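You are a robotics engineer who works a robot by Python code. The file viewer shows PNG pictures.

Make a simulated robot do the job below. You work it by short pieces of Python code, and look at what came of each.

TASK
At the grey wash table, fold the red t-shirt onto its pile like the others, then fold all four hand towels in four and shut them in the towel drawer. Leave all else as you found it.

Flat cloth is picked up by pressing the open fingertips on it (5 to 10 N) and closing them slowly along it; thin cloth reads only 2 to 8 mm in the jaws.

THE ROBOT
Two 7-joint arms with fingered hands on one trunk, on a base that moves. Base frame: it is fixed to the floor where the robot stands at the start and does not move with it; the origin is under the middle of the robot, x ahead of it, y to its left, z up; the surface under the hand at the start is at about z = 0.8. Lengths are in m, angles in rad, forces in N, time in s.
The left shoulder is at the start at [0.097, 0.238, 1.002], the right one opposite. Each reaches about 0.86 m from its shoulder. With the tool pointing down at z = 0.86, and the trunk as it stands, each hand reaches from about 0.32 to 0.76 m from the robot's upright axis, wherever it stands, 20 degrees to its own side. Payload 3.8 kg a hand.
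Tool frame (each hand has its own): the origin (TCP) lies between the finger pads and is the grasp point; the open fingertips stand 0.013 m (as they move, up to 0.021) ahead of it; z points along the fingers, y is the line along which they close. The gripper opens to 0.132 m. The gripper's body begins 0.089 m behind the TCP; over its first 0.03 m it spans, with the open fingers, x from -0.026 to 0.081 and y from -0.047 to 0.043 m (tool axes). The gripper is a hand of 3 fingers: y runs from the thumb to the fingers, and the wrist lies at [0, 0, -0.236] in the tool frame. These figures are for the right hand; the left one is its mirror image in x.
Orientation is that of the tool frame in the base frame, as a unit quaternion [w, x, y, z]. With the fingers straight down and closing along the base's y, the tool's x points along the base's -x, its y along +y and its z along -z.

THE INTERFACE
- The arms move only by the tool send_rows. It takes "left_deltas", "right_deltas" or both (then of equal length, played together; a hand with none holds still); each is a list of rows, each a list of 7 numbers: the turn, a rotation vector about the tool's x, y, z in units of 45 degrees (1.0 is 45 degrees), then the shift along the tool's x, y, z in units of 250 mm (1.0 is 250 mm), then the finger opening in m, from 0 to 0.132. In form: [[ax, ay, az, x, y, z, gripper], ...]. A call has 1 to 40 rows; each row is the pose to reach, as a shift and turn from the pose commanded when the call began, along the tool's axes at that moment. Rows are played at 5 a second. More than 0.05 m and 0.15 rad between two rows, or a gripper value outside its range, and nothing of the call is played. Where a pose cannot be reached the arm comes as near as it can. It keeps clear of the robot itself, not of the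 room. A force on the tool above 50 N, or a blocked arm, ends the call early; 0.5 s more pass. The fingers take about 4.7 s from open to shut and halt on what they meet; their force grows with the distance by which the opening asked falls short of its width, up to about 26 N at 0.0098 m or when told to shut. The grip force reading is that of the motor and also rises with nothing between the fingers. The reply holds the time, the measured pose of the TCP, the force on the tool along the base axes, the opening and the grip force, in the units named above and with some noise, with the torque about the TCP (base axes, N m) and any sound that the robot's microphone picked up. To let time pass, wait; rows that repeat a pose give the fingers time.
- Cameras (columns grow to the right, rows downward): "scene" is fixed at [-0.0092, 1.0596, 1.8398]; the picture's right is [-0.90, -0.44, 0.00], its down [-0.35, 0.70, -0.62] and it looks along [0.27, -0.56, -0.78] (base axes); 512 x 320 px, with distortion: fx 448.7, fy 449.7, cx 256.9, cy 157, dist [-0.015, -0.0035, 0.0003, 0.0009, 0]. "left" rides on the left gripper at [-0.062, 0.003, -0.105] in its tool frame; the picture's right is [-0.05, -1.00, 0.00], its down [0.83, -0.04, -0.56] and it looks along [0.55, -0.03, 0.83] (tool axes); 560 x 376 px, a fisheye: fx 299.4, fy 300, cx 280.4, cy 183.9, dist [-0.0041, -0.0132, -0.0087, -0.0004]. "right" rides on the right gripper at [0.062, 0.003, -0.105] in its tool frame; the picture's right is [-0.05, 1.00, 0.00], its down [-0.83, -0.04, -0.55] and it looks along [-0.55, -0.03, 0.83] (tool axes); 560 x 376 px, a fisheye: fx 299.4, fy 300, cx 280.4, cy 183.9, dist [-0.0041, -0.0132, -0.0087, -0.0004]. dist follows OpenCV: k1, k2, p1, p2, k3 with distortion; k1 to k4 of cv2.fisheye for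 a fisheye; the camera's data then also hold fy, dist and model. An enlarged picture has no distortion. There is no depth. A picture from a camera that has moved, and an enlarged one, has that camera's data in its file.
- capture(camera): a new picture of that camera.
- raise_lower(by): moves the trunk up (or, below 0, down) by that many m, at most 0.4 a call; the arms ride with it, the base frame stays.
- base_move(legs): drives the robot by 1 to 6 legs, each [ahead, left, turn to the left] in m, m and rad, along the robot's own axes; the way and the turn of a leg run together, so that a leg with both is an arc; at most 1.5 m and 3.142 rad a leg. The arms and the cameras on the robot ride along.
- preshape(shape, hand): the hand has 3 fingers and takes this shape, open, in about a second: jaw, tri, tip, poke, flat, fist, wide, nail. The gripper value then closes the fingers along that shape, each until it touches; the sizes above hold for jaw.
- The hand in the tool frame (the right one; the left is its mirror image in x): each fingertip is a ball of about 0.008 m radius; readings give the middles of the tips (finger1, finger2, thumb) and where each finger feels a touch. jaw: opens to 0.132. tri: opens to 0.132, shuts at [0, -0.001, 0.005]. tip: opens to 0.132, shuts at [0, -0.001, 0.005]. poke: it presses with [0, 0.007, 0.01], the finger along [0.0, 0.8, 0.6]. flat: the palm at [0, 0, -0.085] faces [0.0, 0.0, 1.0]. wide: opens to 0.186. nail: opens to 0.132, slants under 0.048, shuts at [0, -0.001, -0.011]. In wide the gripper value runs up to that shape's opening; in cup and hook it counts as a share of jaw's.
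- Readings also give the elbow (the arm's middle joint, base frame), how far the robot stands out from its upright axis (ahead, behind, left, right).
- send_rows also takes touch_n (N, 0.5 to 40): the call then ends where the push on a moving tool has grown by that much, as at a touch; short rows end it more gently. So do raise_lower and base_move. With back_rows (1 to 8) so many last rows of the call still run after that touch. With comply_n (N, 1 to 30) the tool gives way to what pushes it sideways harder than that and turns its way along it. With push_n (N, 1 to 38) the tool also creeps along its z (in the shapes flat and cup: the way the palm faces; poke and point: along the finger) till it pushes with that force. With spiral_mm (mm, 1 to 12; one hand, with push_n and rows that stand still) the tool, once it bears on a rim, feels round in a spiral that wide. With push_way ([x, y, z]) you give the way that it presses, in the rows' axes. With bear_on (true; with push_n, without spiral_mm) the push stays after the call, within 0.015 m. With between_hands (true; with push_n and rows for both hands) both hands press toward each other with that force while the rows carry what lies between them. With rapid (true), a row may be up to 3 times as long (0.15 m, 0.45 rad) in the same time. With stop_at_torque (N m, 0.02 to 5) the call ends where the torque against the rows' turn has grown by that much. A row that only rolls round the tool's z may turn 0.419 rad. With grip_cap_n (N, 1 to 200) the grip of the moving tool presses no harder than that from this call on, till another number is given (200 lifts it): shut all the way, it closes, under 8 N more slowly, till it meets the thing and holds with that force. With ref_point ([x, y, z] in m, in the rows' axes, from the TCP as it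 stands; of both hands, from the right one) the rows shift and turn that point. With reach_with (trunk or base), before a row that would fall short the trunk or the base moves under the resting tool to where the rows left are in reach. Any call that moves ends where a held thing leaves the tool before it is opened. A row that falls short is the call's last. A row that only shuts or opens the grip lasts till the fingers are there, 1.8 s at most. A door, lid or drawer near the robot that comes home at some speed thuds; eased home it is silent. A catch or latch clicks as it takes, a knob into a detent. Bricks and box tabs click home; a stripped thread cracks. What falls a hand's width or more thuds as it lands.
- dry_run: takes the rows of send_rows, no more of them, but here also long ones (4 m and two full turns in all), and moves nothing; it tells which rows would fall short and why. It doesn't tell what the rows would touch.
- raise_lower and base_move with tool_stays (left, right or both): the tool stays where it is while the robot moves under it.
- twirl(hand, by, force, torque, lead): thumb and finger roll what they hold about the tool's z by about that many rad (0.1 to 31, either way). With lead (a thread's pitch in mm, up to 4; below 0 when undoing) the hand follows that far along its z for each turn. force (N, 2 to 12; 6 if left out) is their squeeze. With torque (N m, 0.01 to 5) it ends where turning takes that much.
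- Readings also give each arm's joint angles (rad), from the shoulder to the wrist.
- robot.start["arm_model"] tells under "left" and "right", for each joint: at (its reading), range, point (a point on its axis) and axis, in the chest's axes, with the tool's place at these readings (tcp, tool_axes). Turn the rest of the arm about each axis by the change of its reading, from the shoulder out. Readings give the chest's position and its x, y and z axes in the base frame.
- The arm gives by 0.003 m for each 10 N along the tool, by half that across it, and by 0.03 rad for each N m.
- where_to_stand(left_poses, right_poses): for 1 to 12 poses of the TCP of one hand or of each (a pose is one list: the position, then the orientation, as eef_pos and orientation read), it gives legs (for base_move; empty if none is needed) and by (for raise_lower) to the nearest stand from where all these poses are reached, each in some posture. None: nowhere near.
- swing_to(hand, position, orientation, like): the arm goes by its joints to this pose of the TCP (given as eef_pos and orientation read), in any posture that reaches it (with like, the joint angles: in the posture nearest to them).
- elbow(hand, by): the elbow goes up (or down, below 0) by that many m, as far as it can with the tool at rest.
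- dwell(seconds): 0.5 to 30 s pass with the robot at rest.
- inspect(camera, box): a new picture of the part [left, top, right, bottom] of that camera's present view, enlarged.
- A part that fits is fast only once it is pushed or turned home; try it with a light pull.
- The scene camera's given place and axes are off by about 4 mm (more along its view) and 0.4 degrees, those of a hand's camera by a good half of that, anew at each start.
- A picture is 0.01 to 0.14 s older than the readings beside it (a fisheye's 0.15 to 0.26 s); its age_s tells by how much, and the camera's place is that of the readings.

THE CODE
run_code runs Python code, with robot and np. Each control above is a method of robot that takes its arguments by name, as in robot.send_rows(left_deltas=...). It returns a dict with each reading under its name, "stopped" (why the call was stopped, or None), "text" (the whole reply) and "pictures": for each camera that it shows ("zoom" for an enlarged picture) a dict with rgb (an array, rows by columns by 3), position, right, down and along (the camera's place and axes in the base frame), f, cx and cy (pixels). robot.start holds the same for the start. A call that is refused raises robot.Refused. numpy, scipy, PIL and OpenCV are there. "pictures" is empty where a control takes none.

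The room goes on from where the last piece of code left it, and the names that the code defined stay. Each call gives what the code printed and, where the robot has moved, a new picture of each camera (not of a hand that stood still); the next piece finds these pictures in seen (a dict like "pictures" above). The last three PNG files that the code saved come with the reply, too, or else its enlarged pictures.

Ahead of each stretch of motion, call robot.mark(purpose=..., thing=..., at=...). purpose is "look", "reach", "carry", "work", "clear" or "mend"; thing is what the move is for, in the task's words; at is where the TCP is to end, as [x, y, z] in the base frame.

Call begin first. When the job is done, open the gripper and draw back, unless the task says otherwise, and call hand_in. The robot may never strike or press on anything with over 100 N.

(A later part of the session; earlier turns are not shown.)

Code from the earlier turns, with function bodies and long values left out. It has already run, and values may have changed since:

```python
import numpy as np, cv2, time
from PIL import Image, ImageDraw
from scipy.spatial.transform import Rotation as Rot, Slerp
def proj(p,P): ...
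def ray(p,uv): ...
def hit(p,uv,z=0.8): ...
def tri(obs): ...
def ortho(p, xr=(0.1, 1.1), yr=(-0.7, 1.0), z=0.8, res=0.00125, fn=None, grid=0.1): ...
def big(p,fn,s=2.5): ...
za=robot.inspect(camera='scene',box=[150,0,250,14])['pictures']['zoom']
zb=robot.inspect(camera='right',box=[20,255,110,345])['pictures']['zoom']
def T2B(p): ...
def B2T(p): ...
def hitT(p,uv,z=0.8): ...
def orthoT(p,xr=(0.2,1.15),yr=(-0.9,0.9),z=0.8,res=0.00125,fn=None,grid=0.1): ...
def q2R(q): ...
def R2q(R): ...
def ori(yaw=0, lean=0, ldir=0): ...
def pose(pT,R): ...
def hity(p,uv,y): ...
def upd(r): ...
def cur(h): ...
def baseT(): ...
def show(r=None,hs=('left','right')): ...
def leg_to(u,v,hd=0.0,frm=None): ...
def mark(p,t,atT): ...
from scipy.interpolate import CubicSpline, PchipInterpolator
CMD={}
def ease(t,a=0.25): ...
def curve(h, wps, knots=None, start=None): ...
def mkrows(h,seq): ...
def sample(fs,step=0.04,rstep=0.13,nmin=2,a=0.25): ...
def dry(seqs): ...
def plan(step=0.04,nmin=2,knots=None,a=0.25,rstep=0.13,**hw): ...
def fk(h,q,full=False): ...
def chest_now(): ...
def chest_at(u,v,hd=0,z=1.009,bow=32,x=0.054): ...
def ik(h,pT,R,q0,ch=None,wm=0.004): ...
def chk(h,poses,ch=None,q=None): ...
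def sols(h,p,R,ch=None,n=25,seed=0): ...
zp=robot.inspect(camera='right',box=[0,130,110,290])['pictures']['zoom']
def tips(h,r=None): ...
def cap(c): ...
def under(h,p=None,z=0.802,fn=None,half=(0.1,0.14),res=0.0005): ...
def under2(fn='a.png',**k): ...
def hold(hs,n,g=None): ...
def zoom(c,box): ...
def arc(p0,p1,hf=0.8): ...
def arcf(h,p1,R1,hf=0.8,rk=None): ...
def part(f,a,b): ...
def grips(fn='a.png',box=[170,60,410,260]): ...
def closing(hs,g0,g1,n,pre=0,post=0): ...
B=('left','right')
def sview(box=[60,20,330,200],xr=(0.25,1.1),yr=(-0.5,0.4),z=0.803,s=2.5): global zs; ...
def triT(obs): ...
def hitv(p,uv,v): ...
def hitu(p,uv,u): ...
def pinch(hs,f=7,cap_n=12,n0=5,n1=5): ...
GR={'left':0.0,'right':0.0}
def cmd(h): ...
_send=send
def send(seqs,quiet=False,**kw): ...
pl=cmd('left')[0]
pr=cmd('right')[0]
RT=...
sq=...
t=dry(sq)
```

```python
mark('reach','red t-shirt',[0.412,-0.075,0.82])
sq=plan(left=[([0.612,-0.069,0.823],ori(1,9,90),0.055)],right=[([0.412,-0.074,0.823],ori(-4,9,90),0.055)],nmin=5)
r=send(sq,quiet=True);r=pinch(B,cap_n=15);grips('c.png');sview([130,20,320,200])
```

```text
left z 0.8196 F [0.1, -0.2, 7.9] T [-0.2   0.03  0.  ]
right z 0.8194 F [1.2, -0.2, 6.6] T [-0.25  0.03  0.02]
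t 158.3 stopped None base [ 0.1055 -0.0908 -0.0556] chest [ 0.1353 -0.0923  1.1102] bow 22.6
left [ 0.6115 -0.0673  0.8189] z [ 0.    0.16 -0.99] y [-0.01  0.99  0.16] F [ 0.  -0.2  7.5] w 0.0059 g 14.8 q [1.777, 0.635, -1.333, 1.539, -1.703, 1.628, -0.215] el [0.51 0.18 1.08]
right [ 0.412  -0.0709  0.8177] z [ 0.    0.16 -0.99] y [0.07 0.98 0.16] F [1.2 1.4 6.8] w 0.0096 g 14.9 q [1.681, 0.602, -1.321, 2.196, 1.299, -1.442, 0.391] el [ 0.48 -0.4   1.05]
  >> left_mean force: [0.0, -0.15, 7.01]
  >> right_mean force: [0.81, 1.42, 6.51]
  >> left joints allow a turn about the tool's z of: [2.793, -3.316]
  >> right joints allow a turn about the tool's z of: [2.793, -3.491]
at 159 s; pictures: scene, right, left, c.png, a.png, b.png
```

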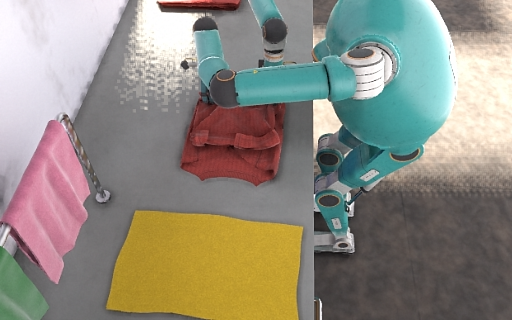

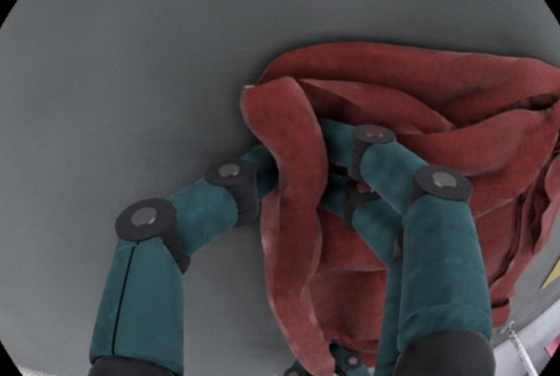

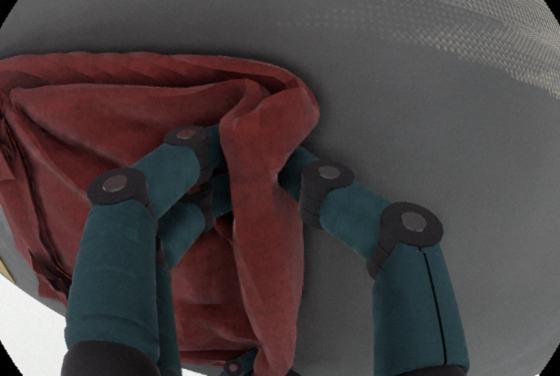

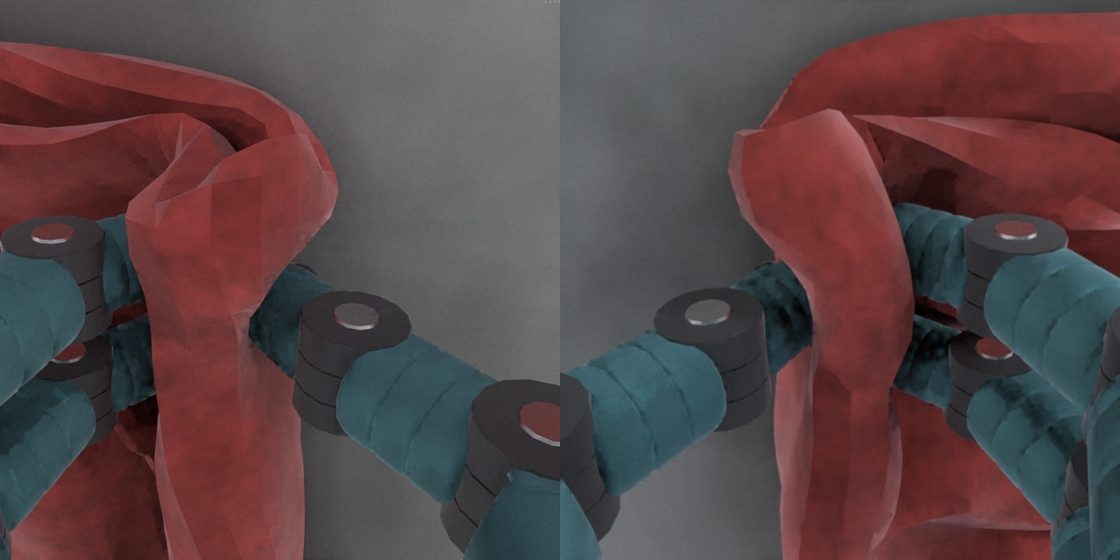

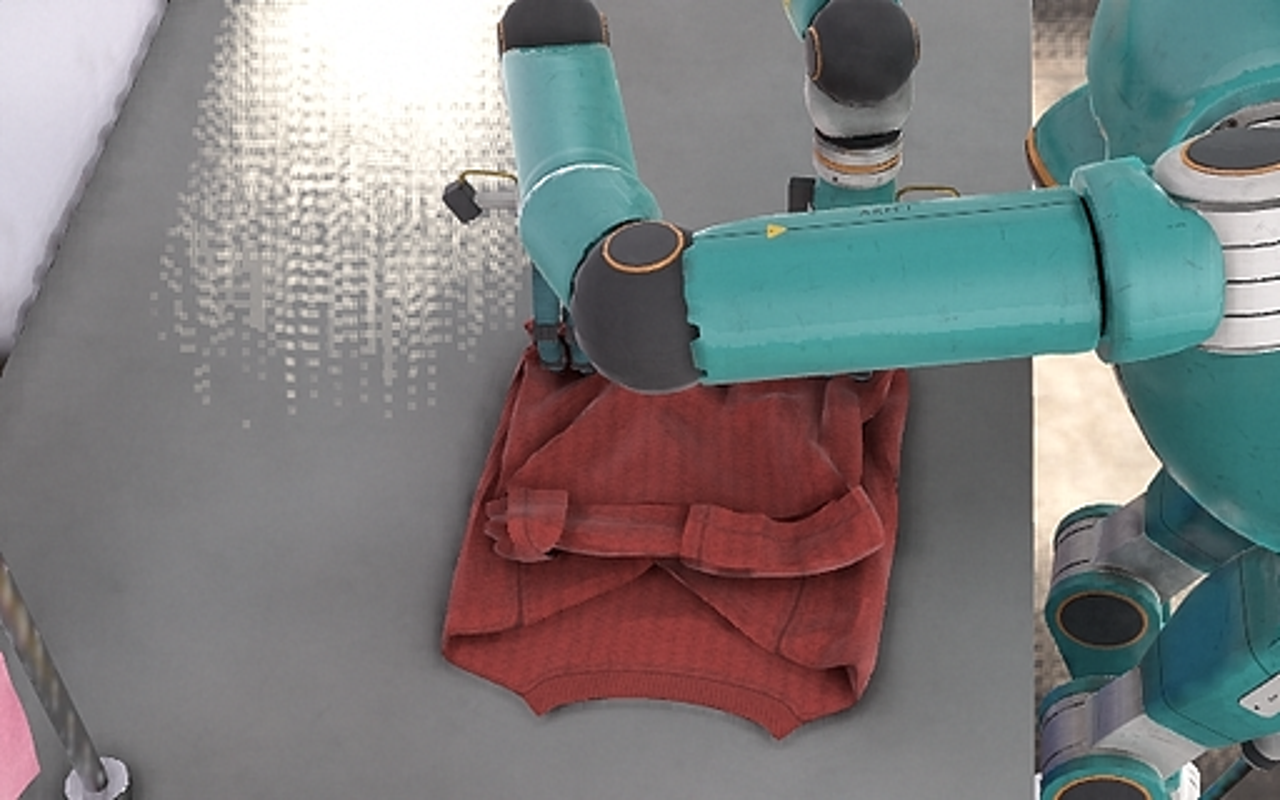

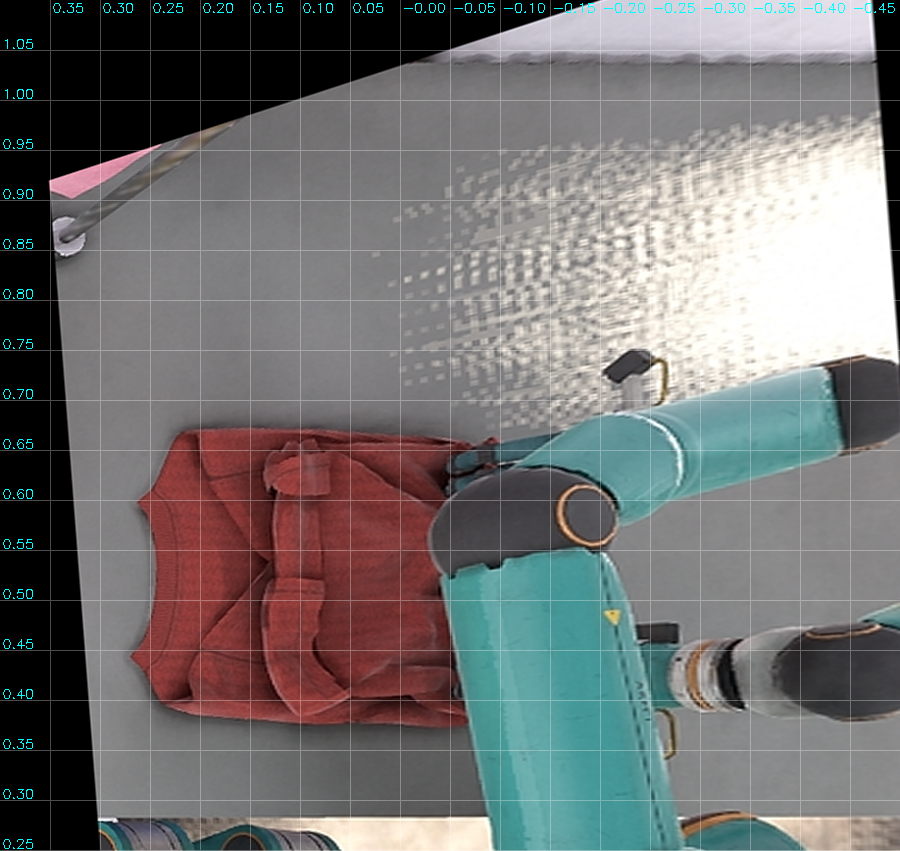

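```python
print(triT([(zp,np.array([478,143])/1.8),(za,np.array([1320,178])/3)]),triT([(zp,np.array([540,120])/1.8),(za,np.array([1325,250])/3)]))
for z in (0.825,0.835):
    print(z,'near',hitT(zp,np.array([[0,130],[200,122],[400,122]])/1.8,z)[:,:2].round(3).tolist(),'right',hitT(zp,np.array([[0,435],[180,590],[385,755]])/1.8,z)[:,:2].round(3).tolist(),'collar',hitT(zp,np.array([[567,767]])/1.8,z)[:,:2].round(3),'left',hitT(zp,np.array([[490,190],[750,520]])/1.8,z)[:,:2].round(3).tolist())
    print('  zb',hitT(zb,np.array([[312,360],[580,505]])/1.6,z)[:,:2].round(3).tolist(),'za',hitT(za,np.array([[135,158],[1320,178],[50,62]])/3,z)[:,:2].round(3).tolist())
def pair(c,yaw,half,lean,tw=0):
    d=np.array([np.cos(np.radians(yaw)),np.sin(np.radians(yaw)),0]);R=ori(yaw,lean,yaw-90)
    return (np.array(c)+half*d,R,None),(np.array(c)-half*d,R,None)
def pairplan(keys,half,step=0.035,knots=None,a=0.25):
    K=np.array([list(k[0])+[k[1],k[2]] for k in keys],float)
    d=np.linalg.norm(np.diff(K[:,:3],axis=0),axis=1)+0.002*np.abs(np.diff(K[:,3]))+0.002*np.abs(np.diff(K[:,4]))
    k=np.r_[0,np.cumsum(d)]/d.sum() if knots is None else np.r_[0,knots]
    sp=PchipInterpolator(k,K);fs={}
    for i,h in enumerate(B):
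        p0,R0_,g=cmd(h);n0=pair(K[0,:3],K[0,3],half,K[0,4])[i];dp=p0-n0[0];dR=(R0_*n0[1].inv()).as_rotvec()
        def f(s,i=i,dp=dp,dR=dR,g=g):
            x=sp(s);p,R,_=pair(x[:3],x[3],half,x[4])[i];w=max(0,1-2.5*s)
            return p+w*dp,Rot.from_rotvec(w*dR)*R,g
        fs[h]=f
    return sample(fs,step=step,a=a)
sq=pairplan([([0.512,-0.069,0.818],0,-9),([0.513,-0.05,0.87],0,-9),([0.525,0.03,1.02],12,0),([0.57,0.02,1.16],50,30),([0.66,-0.085,1.22],87,58)],0.100)
print(len(sq['left']),dry(sq))
```

```text
(array([ 0.5978, -0.6524,  0.7811]), array([0.0009, 0.0009])) (array([ 0.5945, -0.6353,  0.7698]), array([0.0017, 0.0017]))
0.825 near [[0.567, -0.762], [0.568, -0.689], [0.571, -0.619]] right [[0.698, -0.888], [0.791, -0.889], [0.916, -0.883]] collar [[ 0.931 -0.793]] left [[0.599, -0.605], [0.761, -0.598]]
  zb [[0.577, -0.879], [0.725, -0.895]] za [[0.898, -0.571], [0.59, -0.586], [0.93, -0.613]]
0.835 near [[0.564, -0.745], [0.564, -0.674], [0.568, -0.606]] right [[0.691, -0.867], [0.781, -0.868], [0.903, -0.863]] collar [[ 0.917 -0.775]] left [[0.594, -0.592], [0.753, -0.586]]
  zb [[0.57, -0.851], [0.712, -0.866]] za [[0.893, -0.556], [0.588, -0.57], [0.924, -0.598]]
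30 every row is in reach
at 159 s; pictures: scene
```

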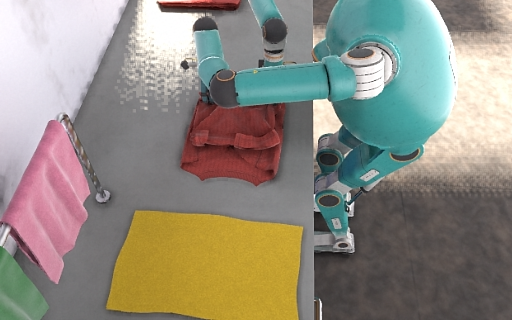

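```python
mark('carry','red t-shirt',[0.66,-0.185,1.22])
r=send(sq)
big(zoom('scene',[100,0,330,170]),'a.png',2.5)
```

```text
t 164.9 stopped None base [ 0.1055 -0.0908 -0.0556] chest [ 0.1358 -0.0923  1.1108] bow 22.5
left [0.6668 0.0159 1.2166] z [ 0.85 -0.04 -0.53] y [-0.53  0.03 -0.85] F [ 0.2  0.5 -0.6] w 0.0052 g 14.9 q [2.239, 1.215, -1.075, 2.079, -1.981, 1.632, 1.333] el [0.43 0.31 1.26]
right [ 0.6549 -0.1826  1.2172] z [ 0.85 -0.04 -0.53] y [-0.53  0.02 -0.85] F [-0.7 -0.1 -0.3] w 0.0089 g 14.9 q [2.51, 1.038, -1.386, 1.981, 1.215, -1.529, -1.644] el [ 0.4  -0.46  1.31]
  >> left joints allow a turn about the tool's z of: [4.363, -1.92]
  >> right joints allow a turn about the tool's z of: [4.887, -1.396]
at 165 s; pictures: scene, right, left, a.png
```

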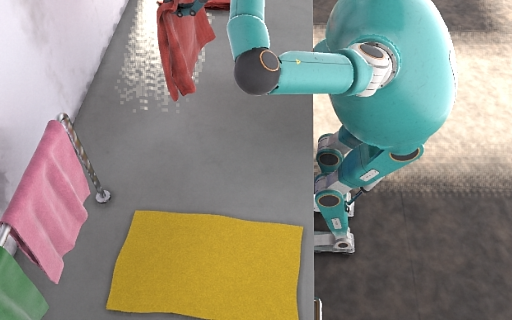

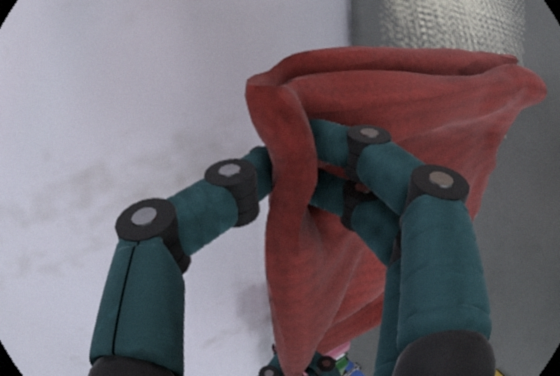

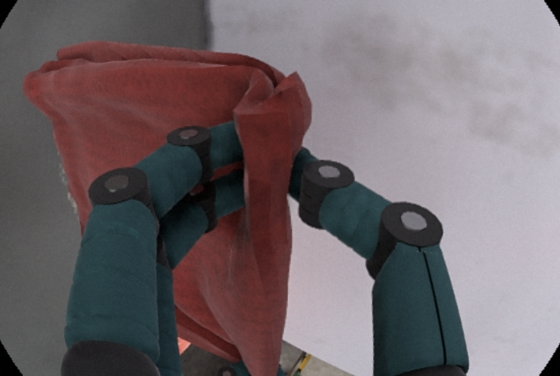

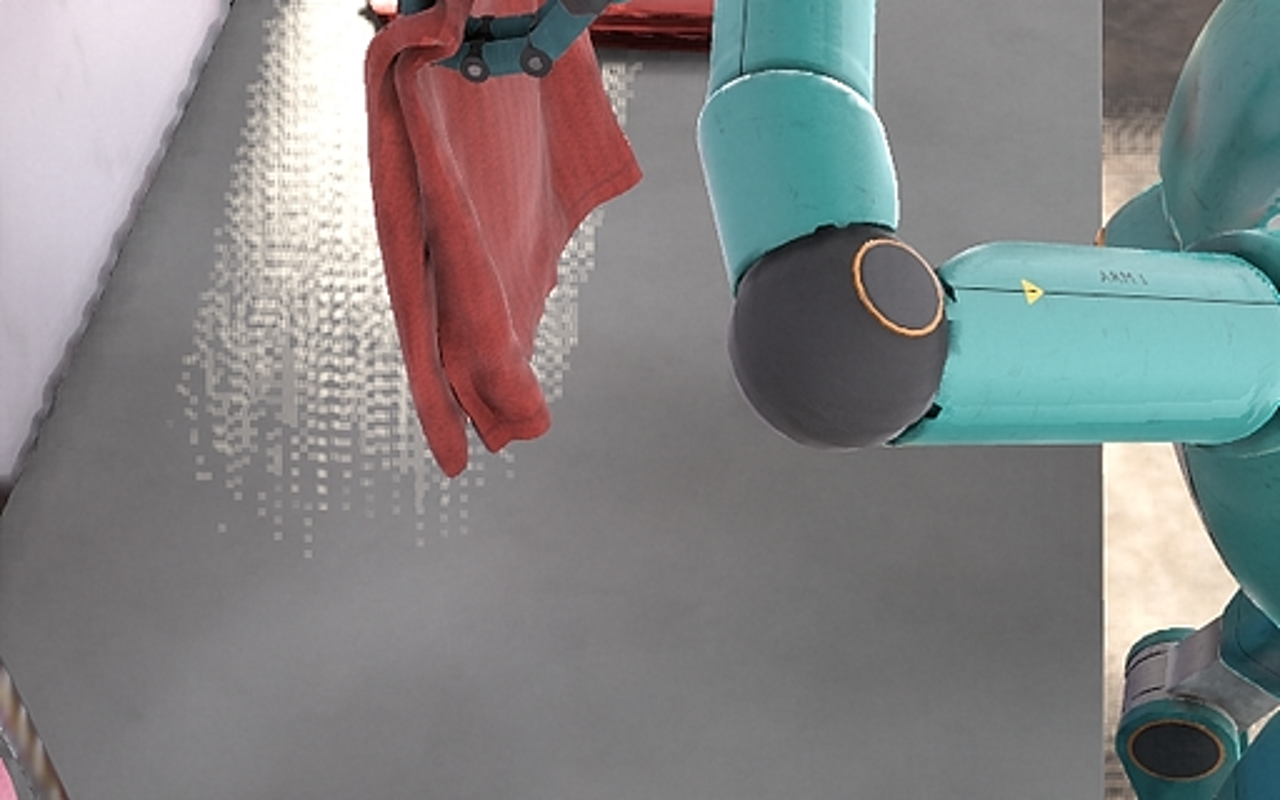

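```python
s1=zoom('scene',[150,10,230,110]);l1=zoom('left',[10,10,250,250]);r1=zoom('right',[320,10,560,250])
big(s1,'a.png',2.5);Image.fromarray(np.hstack([l1['rgb'],r1['rgb']])).save('b.png')
print(robot.where_to_stand(left_poses=[pose([0.92,-0.632,1.17],ori(90,68)),pose([0.59,-0.632,0.86],ori(90,40))],right_poses=[pose([0.92,-0.832,1.17],ori(90,68)),pose([0.59,-0.832,0.86],ori(90,40))])['text'])
ch=chest_at(0.11,-0.732,0,1.11,22.7,0.029)
chk('left',[([0.92,-0.632,1.2],ori(90,68)),([0.75,-0.632,1.0],ori(90,55)),([0.59,-0.632,0.86],ori(90,40)),([0.55,-0.632,0.87],ori(90,30))],ch)
chk('right',[([0.92,-0.832,1.2],ori(90,68)),([0.75,-0.832,1.0],ori(90,55)),([0.59,-0.832,0.86],ori(90,40)),([0.55,-0.832,0.87],ori(90,30))],ch)
```

```text
legs: [[0.15, -0.375, 0.0], [0.0, 0.0, -0.262]]
by: 0.0
left [ 0.92  -0.632  1.2  ] e0.0000 [ 2.22  0.78 -1.41  1.11 -2.25  0.98  1.07] el [ 0.48 -0.43  1.23]
left [ 0.75  -0.632  1.   ] e0.0001 [ 2.08  1.02 -1.57  1.96 -2.39  1.26  1.64] el [ 0.47 -0.35  1.2 ]
left [ 0.59  -0.632  0.86 ] e0.0001 [ 1.95  0.96 -1.72  2.34 -2.42  1.43  1.99] el [ 0.48 -0.36  1.15]
left [ 0.55  -0.632  0.87 ] e0.0001 [ 2.02  1.   -1.67  2.39 -2.16  1.38  1.95] el [ 0.47 -0.35  1.18]
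right [ 0.92  -0.832  1.2  ] e0.0000 [ 2.26  0.79 -1.49  1.11  0.94 -0.95 -2.04] el [ 0.48 -1.03  1.24]
right [ 0.75  -0.832  1.   ] e0.0000 [ 2.05  1.02 -1.54  1.96  0.75 -1.28 -1.52] el [ 0.47 -1.11  1.19]
right [ 0.59  -0.832  0.86 ] e0.0001 [ 1.91  0.97 -1.68  2.34  0.72 -1.45 -1.17] el [ 0.47 -1.11  1.15]
right [ 0.55  -0.832  0.87 ] e0.0001 [ 2.    1.   -1.65  2.39  0.98 -1.4  -1.2 ] el [ 0.47 -1.11  1.17]
at 166 s; pictures: scene, a.png, b.png
```

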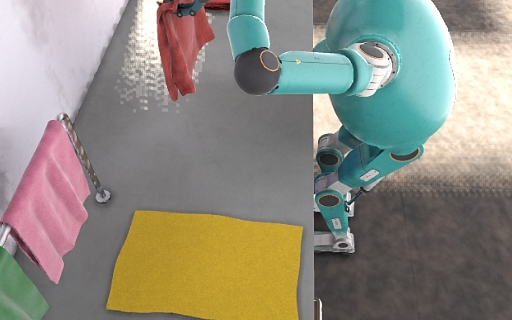

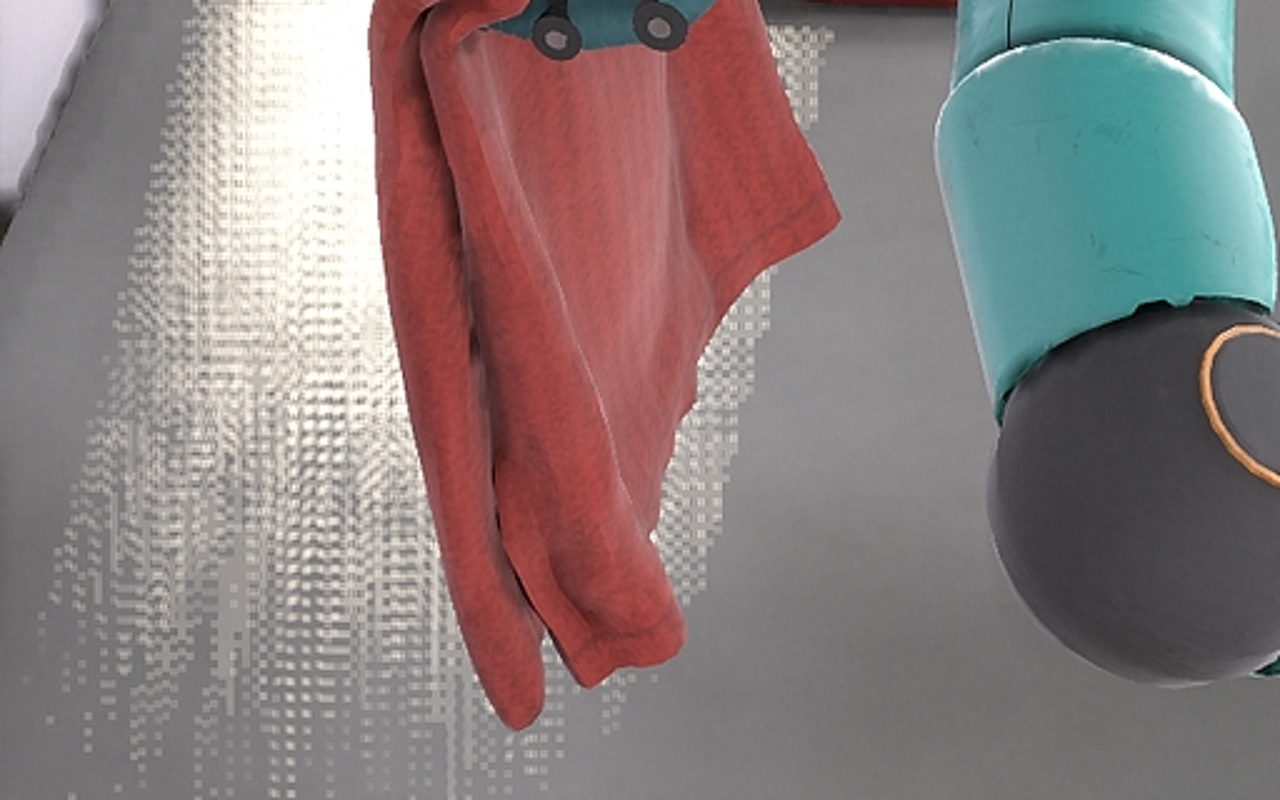

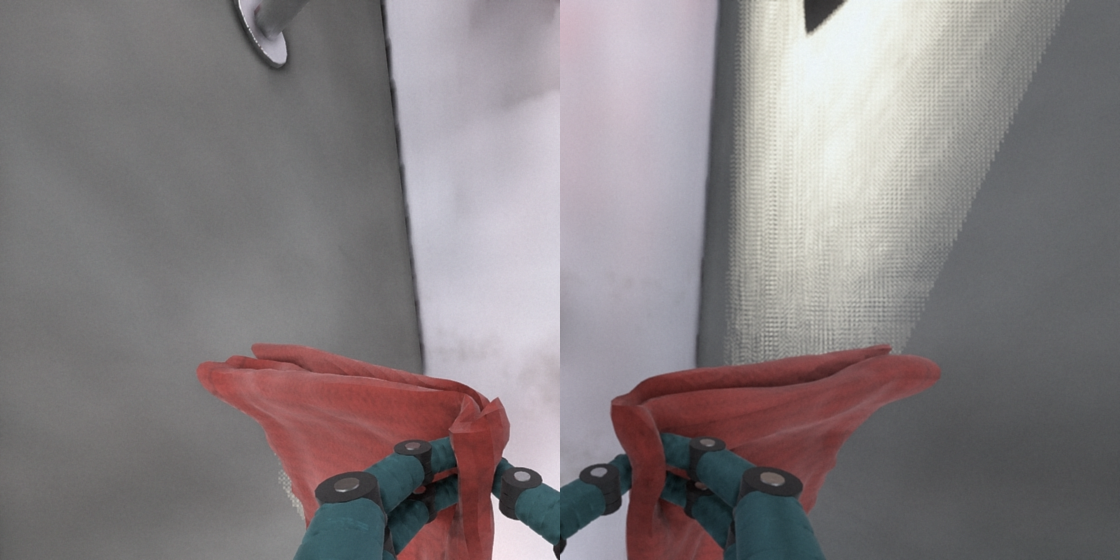

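```python
print(triT([(s1,np.array([520,728])/2.5),(l1,[253,347])]),triT([(s1,np.array([685,640])/2.5),(l1,[198,372])]),triT([(s1,np.array([840,215])/2.5),(r1,[380,370])]))
mark('carry','red t-shirt',[0.66,-0.83,1.22])
r=upd(robot.base_move(legs=[leg_to(0.105,-0.71,0.0)]));CMD.clear();show()
```

```text
(array([0.6959, 0.0519, 0.9009]), array([0.0057, 0.0057])) (array([0.6349, 0.0389, 0.9389]), array([0.0028, 0.0028])) (array([ 0.6104, -0.2038,  0.9471]), array([0.0026, 0.0026]))
t 175.3 stopped stopped in leg 1: the robot was blocked (the scanner: something stands in the base's way); the commanded pose is now the measured one base [ 0.105  -0.6443 -0.0006] chest [ 0.134  -0.6421  1.1109] bow 22.6
left [ 0.6587 -0.5056  1.216 ] z [ 0.85  0.   -0.53] y [-0.53 -0.   -0.85] F [ 0.1  0.3 -0.5] w 0.0052 g 15.0 q [2.238, 1.215, -1.075, 2.079, -1.981, 1.63, 1.332] el [ 0.41 -0.22  1.26]
right [ 0.6574 -0.7049  1.2171] z [ 0.85 -0.   -0.53] y [-0.53 -0.   -0.85] F [-0.5 -0.2 -0.3] w 0.0089 g 14.6 q [2.51, 1.037, -1.386, 1.979, 1.215, -1.529, -1.644] el [ 0.41 -1.    1.31]
  >> stops so far: 1
  >> stopped in leg 1: the robot was blocked (the scanner: something stands in the base's way); the commanded pose is now the measured one
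at 175 s; pictures: scene, right, left
```

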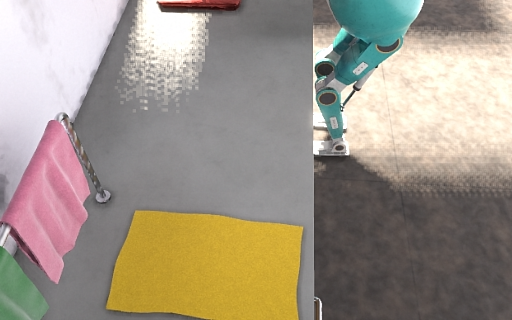

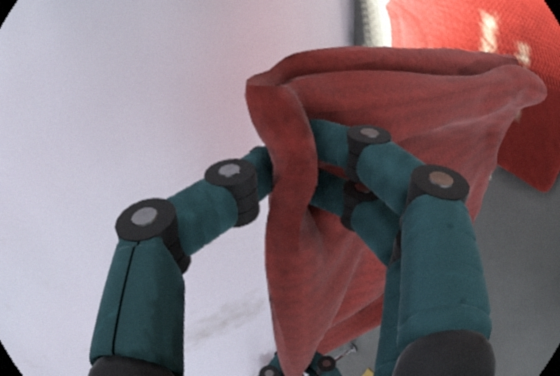

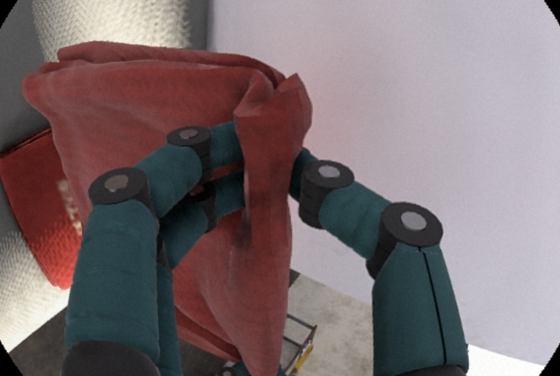

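```python
pl_=cap('left');pr_=cap('right')
o1=orthoT(pl_,xr=(0.45,1.05),yr=(-1.0,-0.45),z=0.83,res=0.0008,grid=0.05);o2=orthoT(pr_,xr=(0.45,1.05),yr=(-1.0,-0.45),z=0.83,res=0.0008,grid=0.05)
Image.fromarray(np.hstack([o1,o2])).save('a.png')
print(triT([(pl_,[1,155]),(za,np.array([1330,190])/3)]))
sq=pairplan([([0.658,-0.605,1.217],90,58),([0.80,-0.71,1.22],90,64),([0.895,-0.732,1.20],90,68)],0.100)
print(len(sq['left']),dry(sq))
```

```text
(array([ 0.5819, -0.5779,  0.8271]), array([0.0043, 0.0043]))
11 every row is in reach
at 175 s; pictures: scene, a.png
```

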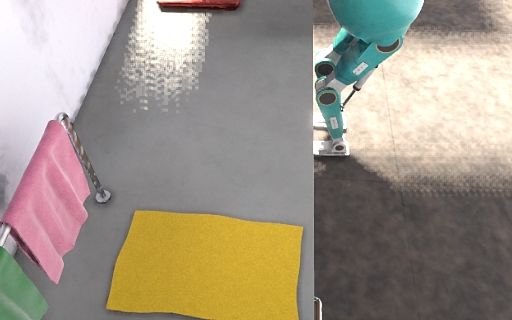

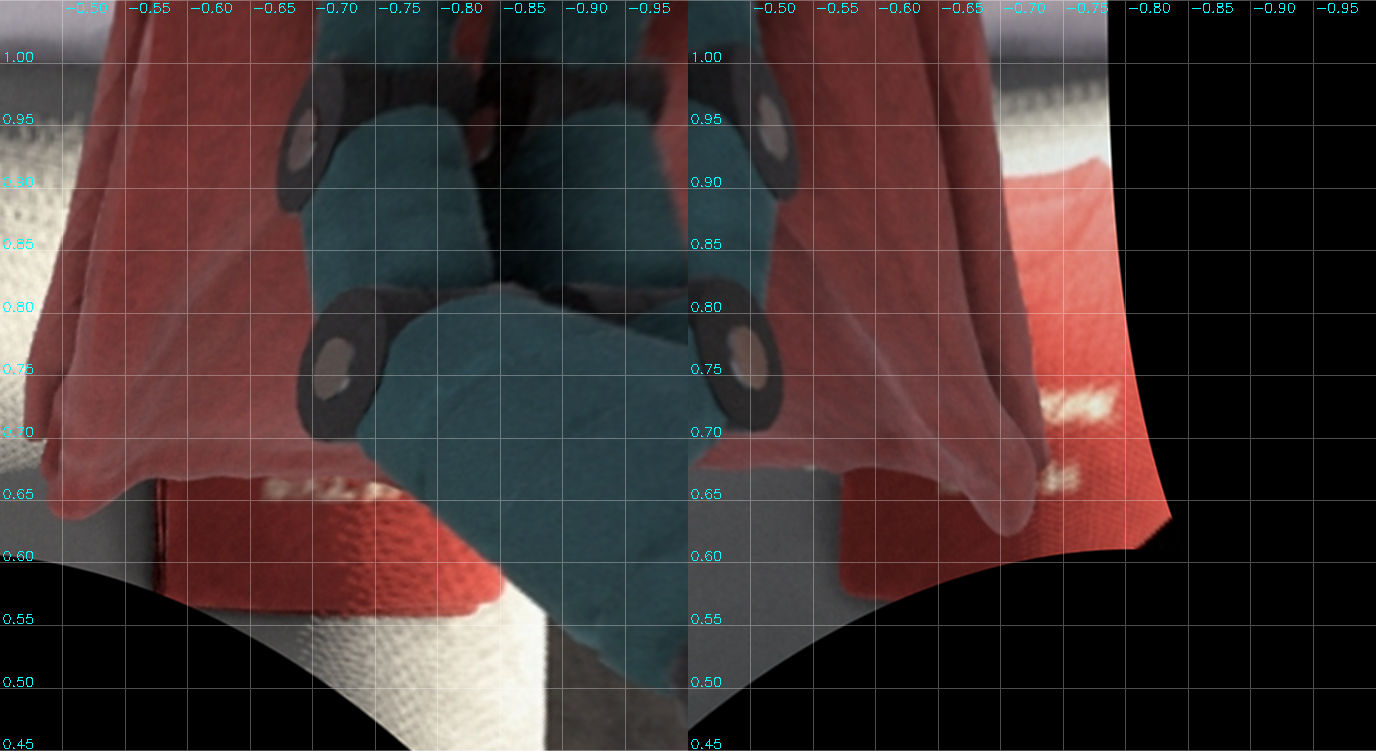

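```python
mark('carry','red t-shirt',[0.585,-0.817,0.862])
VP=-0.717
sq=pairplan([([0.658,-0.605,1.217],90,58),([0.80,-0.70,1.222],90,66),([0.93,VP,1.195],90,74)],0.100)
t=dry(sq);print(len(sq['left']),t)
if 'every row' in t:
    r=send(sq);big(zoom('scene',[120,0,260,40]),'a.png',2.5)
```

```text
13 every row is in reach
t 178.3 stopped None base [ 0.105  -0.6443 -0.0006] chest [ 0.1333 -0.6422  1.1127] bow 22.3
left [ 0.93   -0.6174  1.1948] z [ 0.96 -0.   -0.28] y [-0.28 -0.   -0.96] F [ 0.   0.1 -0.3] w 0.0053 g 14.8 q [2.147, 0.56, -1.279, 0.949, -2.508, 0.988, 1.141] el [ 0.5  -0.41  1.2 ]
right [ 0.93   -0.8167  1.1948] z [ 0.96  0.   -0.28] y [-0.28 -0.   -0.96] F [-1.   0.2 -0.2] w 0.009 g 15.2 q [2.161, 0.942, -1.471, 1.204, 0.785, -0.812, -1.988] el [ 0.46 -0.99  1.22]
  >> left joints allow a turn about the tool's z of: [4.538, -2.094]
  >> right joints allow a turn about the tool's z of: [6.283, -1.571]
  >> stops so far: 1
at 178 s; pictures: scene, right, left, a.png
```

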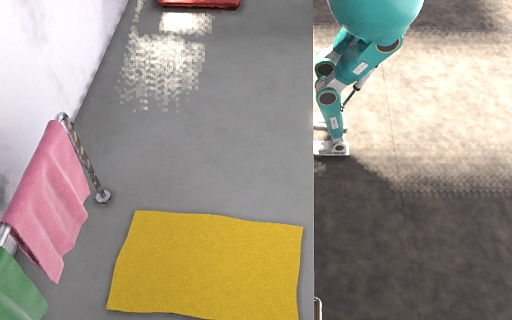

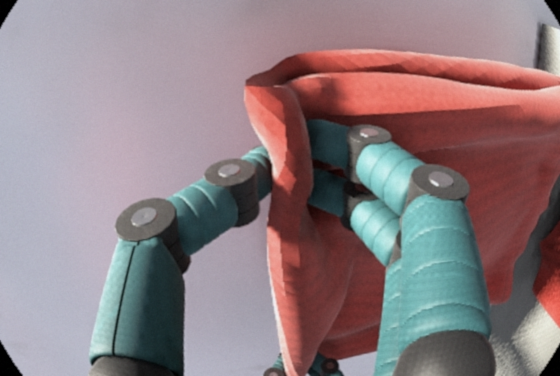

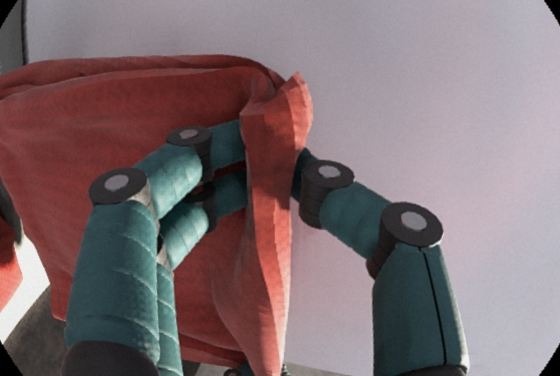

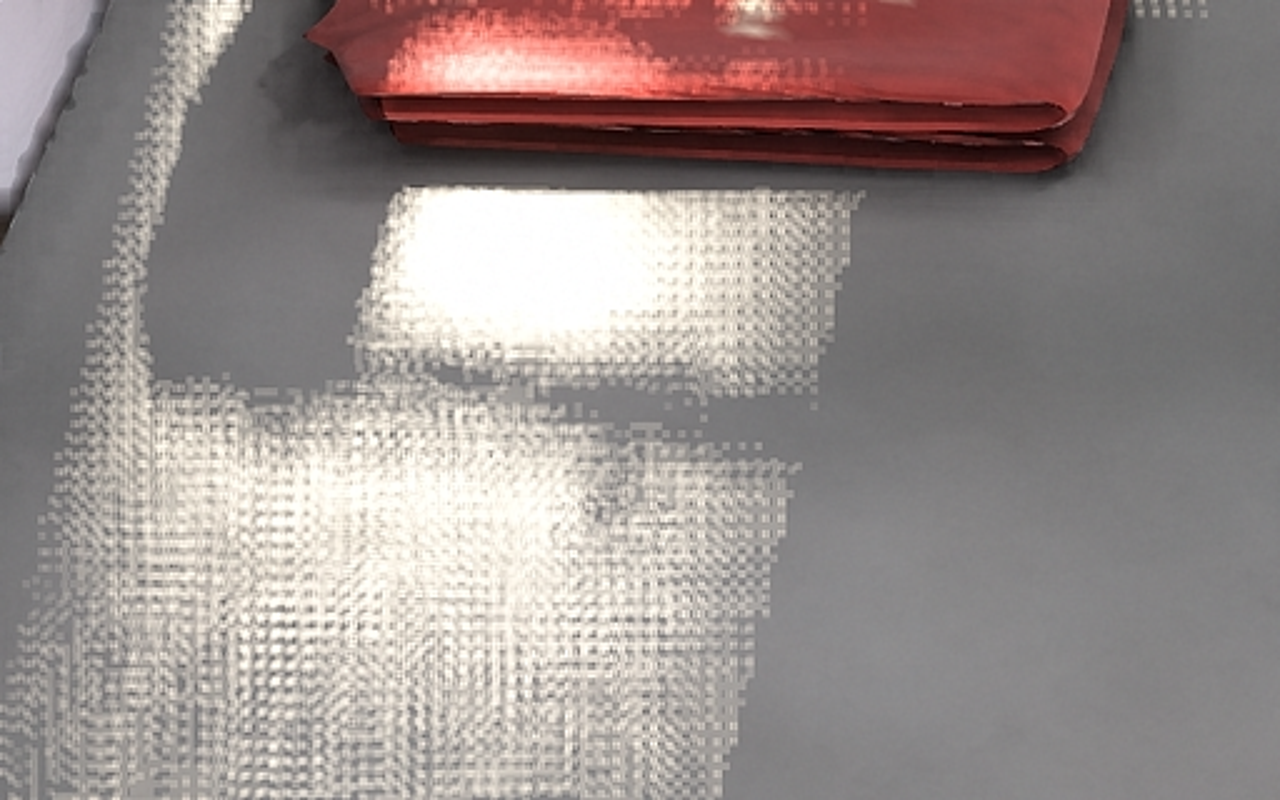

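```python
sq=pairplan([([0.93,VP,1.195],90,74),([0.895,VP,1.152],90,68),([0.852,VP,1.105],90,62),([0.78,VP,1.04],90,54)],0.100,step=0.03)
t=dry(sq);print(len(sq['left']),t)
if 'every row' in t:
    r=send(sq);big(zoom('scene',[120,0,260,20]),'a.png',2.5)
    pl_=cap('left');pr_=cap('right')
    o1=orthoT(pl_,xr=(0.45,1.05),yr=(-1.0,-0.45),z=0.835,res=0.0008,grid=0.05);o2=orthoT(pr_,xr=(0.45,1.05),yr=(-1.0,-0.45),z=0.835,res=0.0008,grid=0.05)
    Image.fromarray(np.hstack([o1,o2])).save('b.png')
```

```text
10 every row is in reach
t 182.0 stopped None base [ 0.105  -0.6443 -0.0006] chest [ 0.134  -0.6422  1.1106] bow 22.6
left [ 0.7795 -0.6176  1.0398] z [ 0.81  0.   -0.59] y [-0.59  0.   -0.81] F [ 0.3  0.3 -0.3] w 0.0052 g 15.0 q [1.998, 0.764, -1.29, 1.663, -2.356, 1.405, 1.415] el [ 0.49 -0.33  1.17]
right [ 0.7801 -0.8174  1.0407] z [ 0.81 -0.   -0.58] y [-0.58  0.   -0.81] F [-0.6 -0.2  0.2] w 0.009 g 14.9 q [2.077, 1.194, -1.515, 1.866, 0.887, -1.114, -1.759] el [ 0.43 -1.07  1.21]
  >> left joints allow a turn about the tool's z of: [4.887, -2.094]
  >> right joints allow a turn about the tool's z of: [6.283, -1.745]
  >> stops so far: 1
at 183 s; pictures: scene, right, left, a.png, b.png
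```

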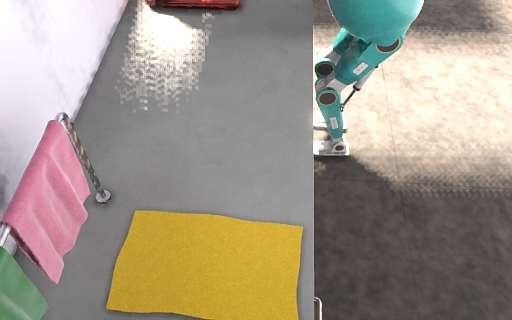

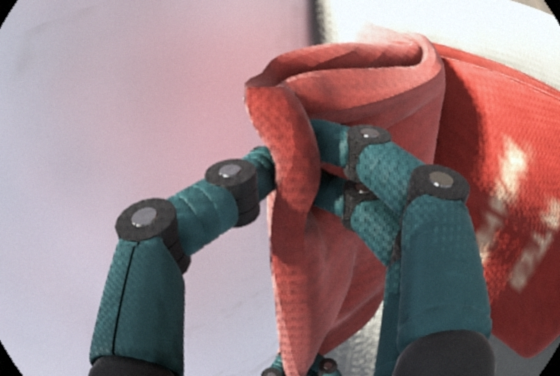

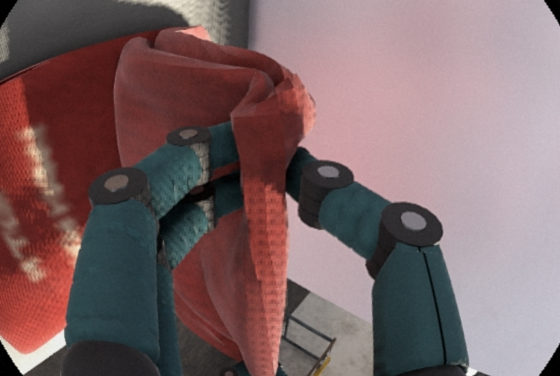

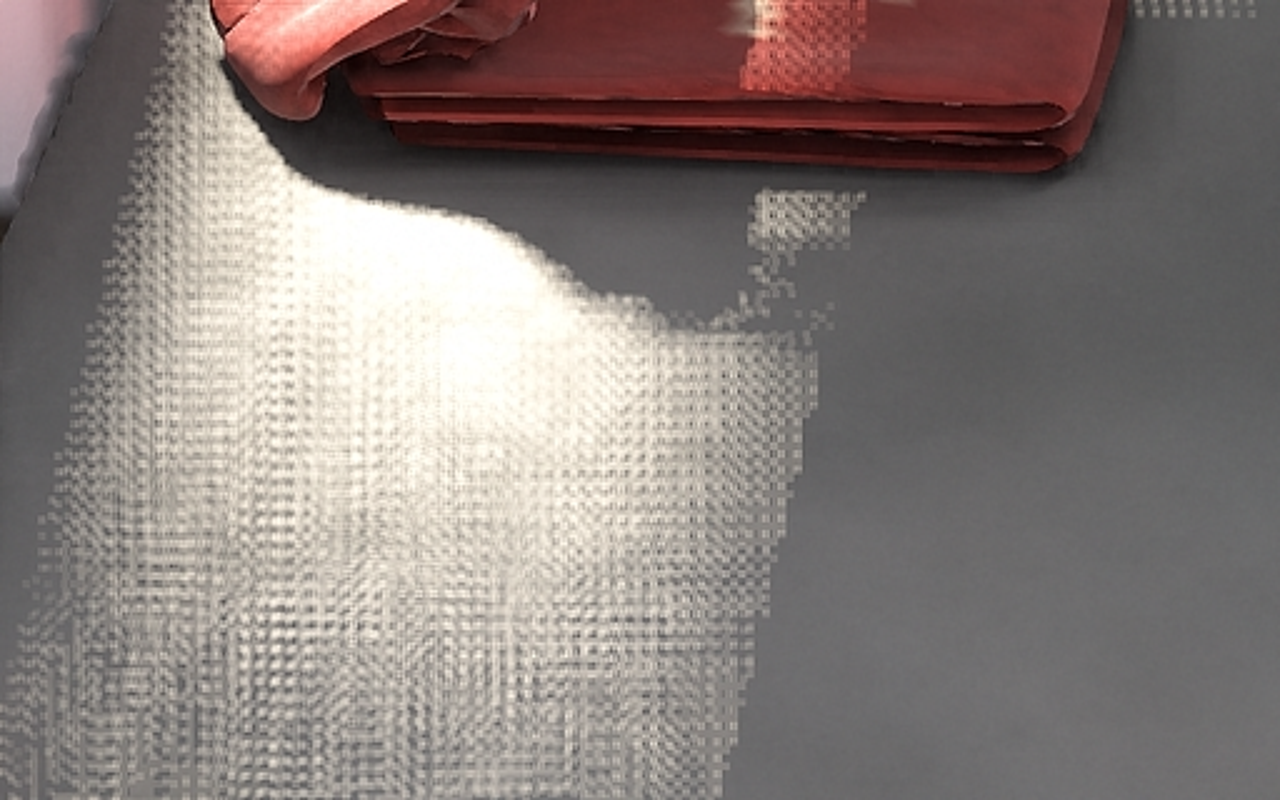

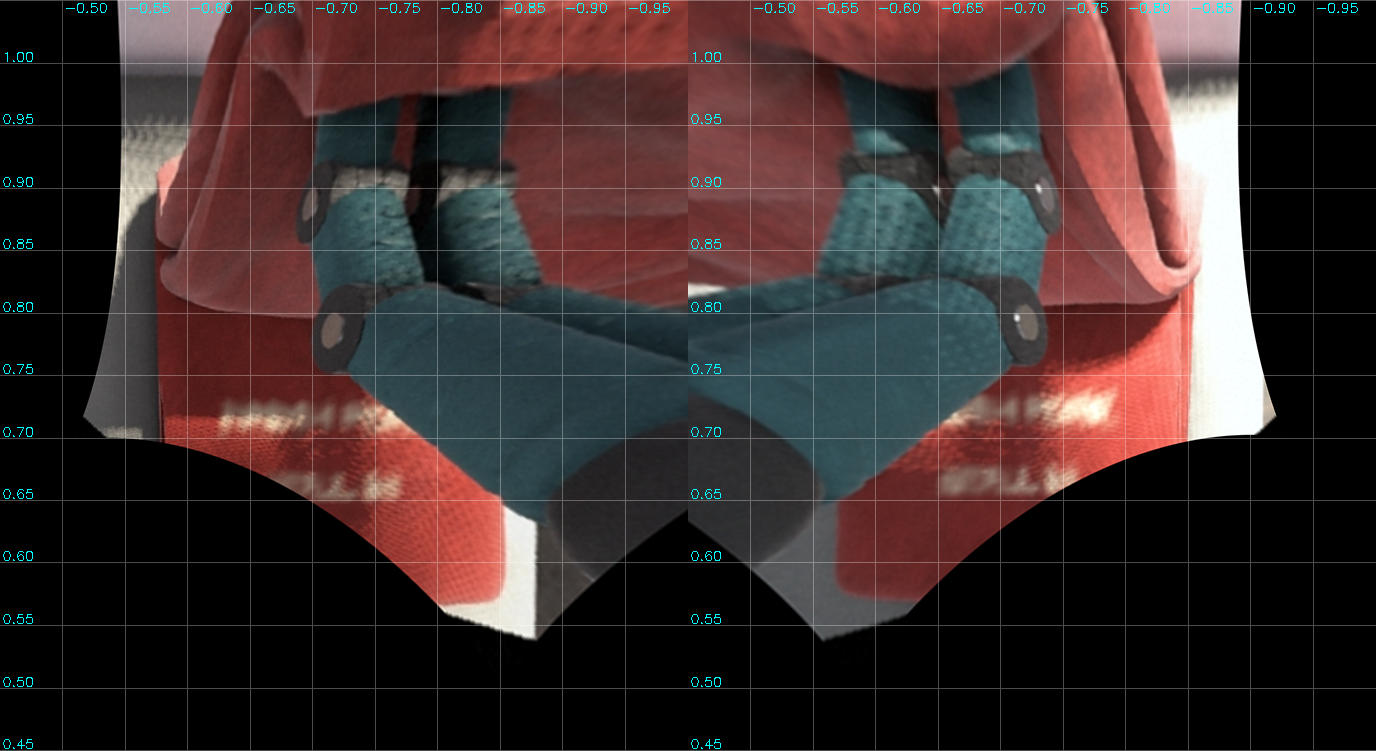

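```python
sq=pairplan([([0.78,VP,1.04],90,54),([0.675,VP,0.955],90,46),([0.588,VP,0.872],90,38)],0.100,step=0.028)
t=dry(sq);print(len(sq['left']),t)
def pview(z=0.84):
    big(zoom('scene',[120,0,260,20]),'a.png',2.5)
    pl_=cap('left');pr_=cap('right')
    o1=orthoT(pl_,xr=(0.45,1.05),yr=(-1.0,-0.45),z=z,res=0.0008,grid=0.05);o2=orthoT(pr_,xr=(0.45,1.05),yr=(-1.0,-0.45),z=z,res=0.0008,grid=0.05)
    Image.fromarray(np.hstack([o1,o2])).save('b.png')
if 'every row' in t:
    r=send(sq);pview()
```

```text
13 every row is in reach
t 185.7 stopped None base [ 0.1051 -0.6443 -0.0006] chest [ 0.1343 -0.642   1.1102] bow 22.6
left [ 0.5878 -0.6168  0.8725] z [ 0.62 -0.   -0.79] y [-0.79  0.   -0.62] F [0.7 0.1 0.1] w 0.0052 g 15.0 q [1.77, 0.733, -1.388, 2.18, -2.358, 1.662, 1.838] el [ 0.49 -0.32  1.09]
right [ 0.5883 -0.8175  0.872 ] z [ 0.62 -0.   -0.79] y [-0.79  0.   -0.62] F [ 0.  -0.2  0.5] w 0.0091 g 15.0 q [1.864, 1.26, -1.642, 2.416, 0.738, -1.311, -1.356] el [ 0.41 -1.1   1.16]
  >> left joints allow a turn about the tool's z of: [5.76, -1.571]
  >> right joints allow a turn about the tool's z of: [5.411, -2.269]
  >> stops so far: 1
at 186 s; pictures: scene, right, left, a.png, b.png
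```

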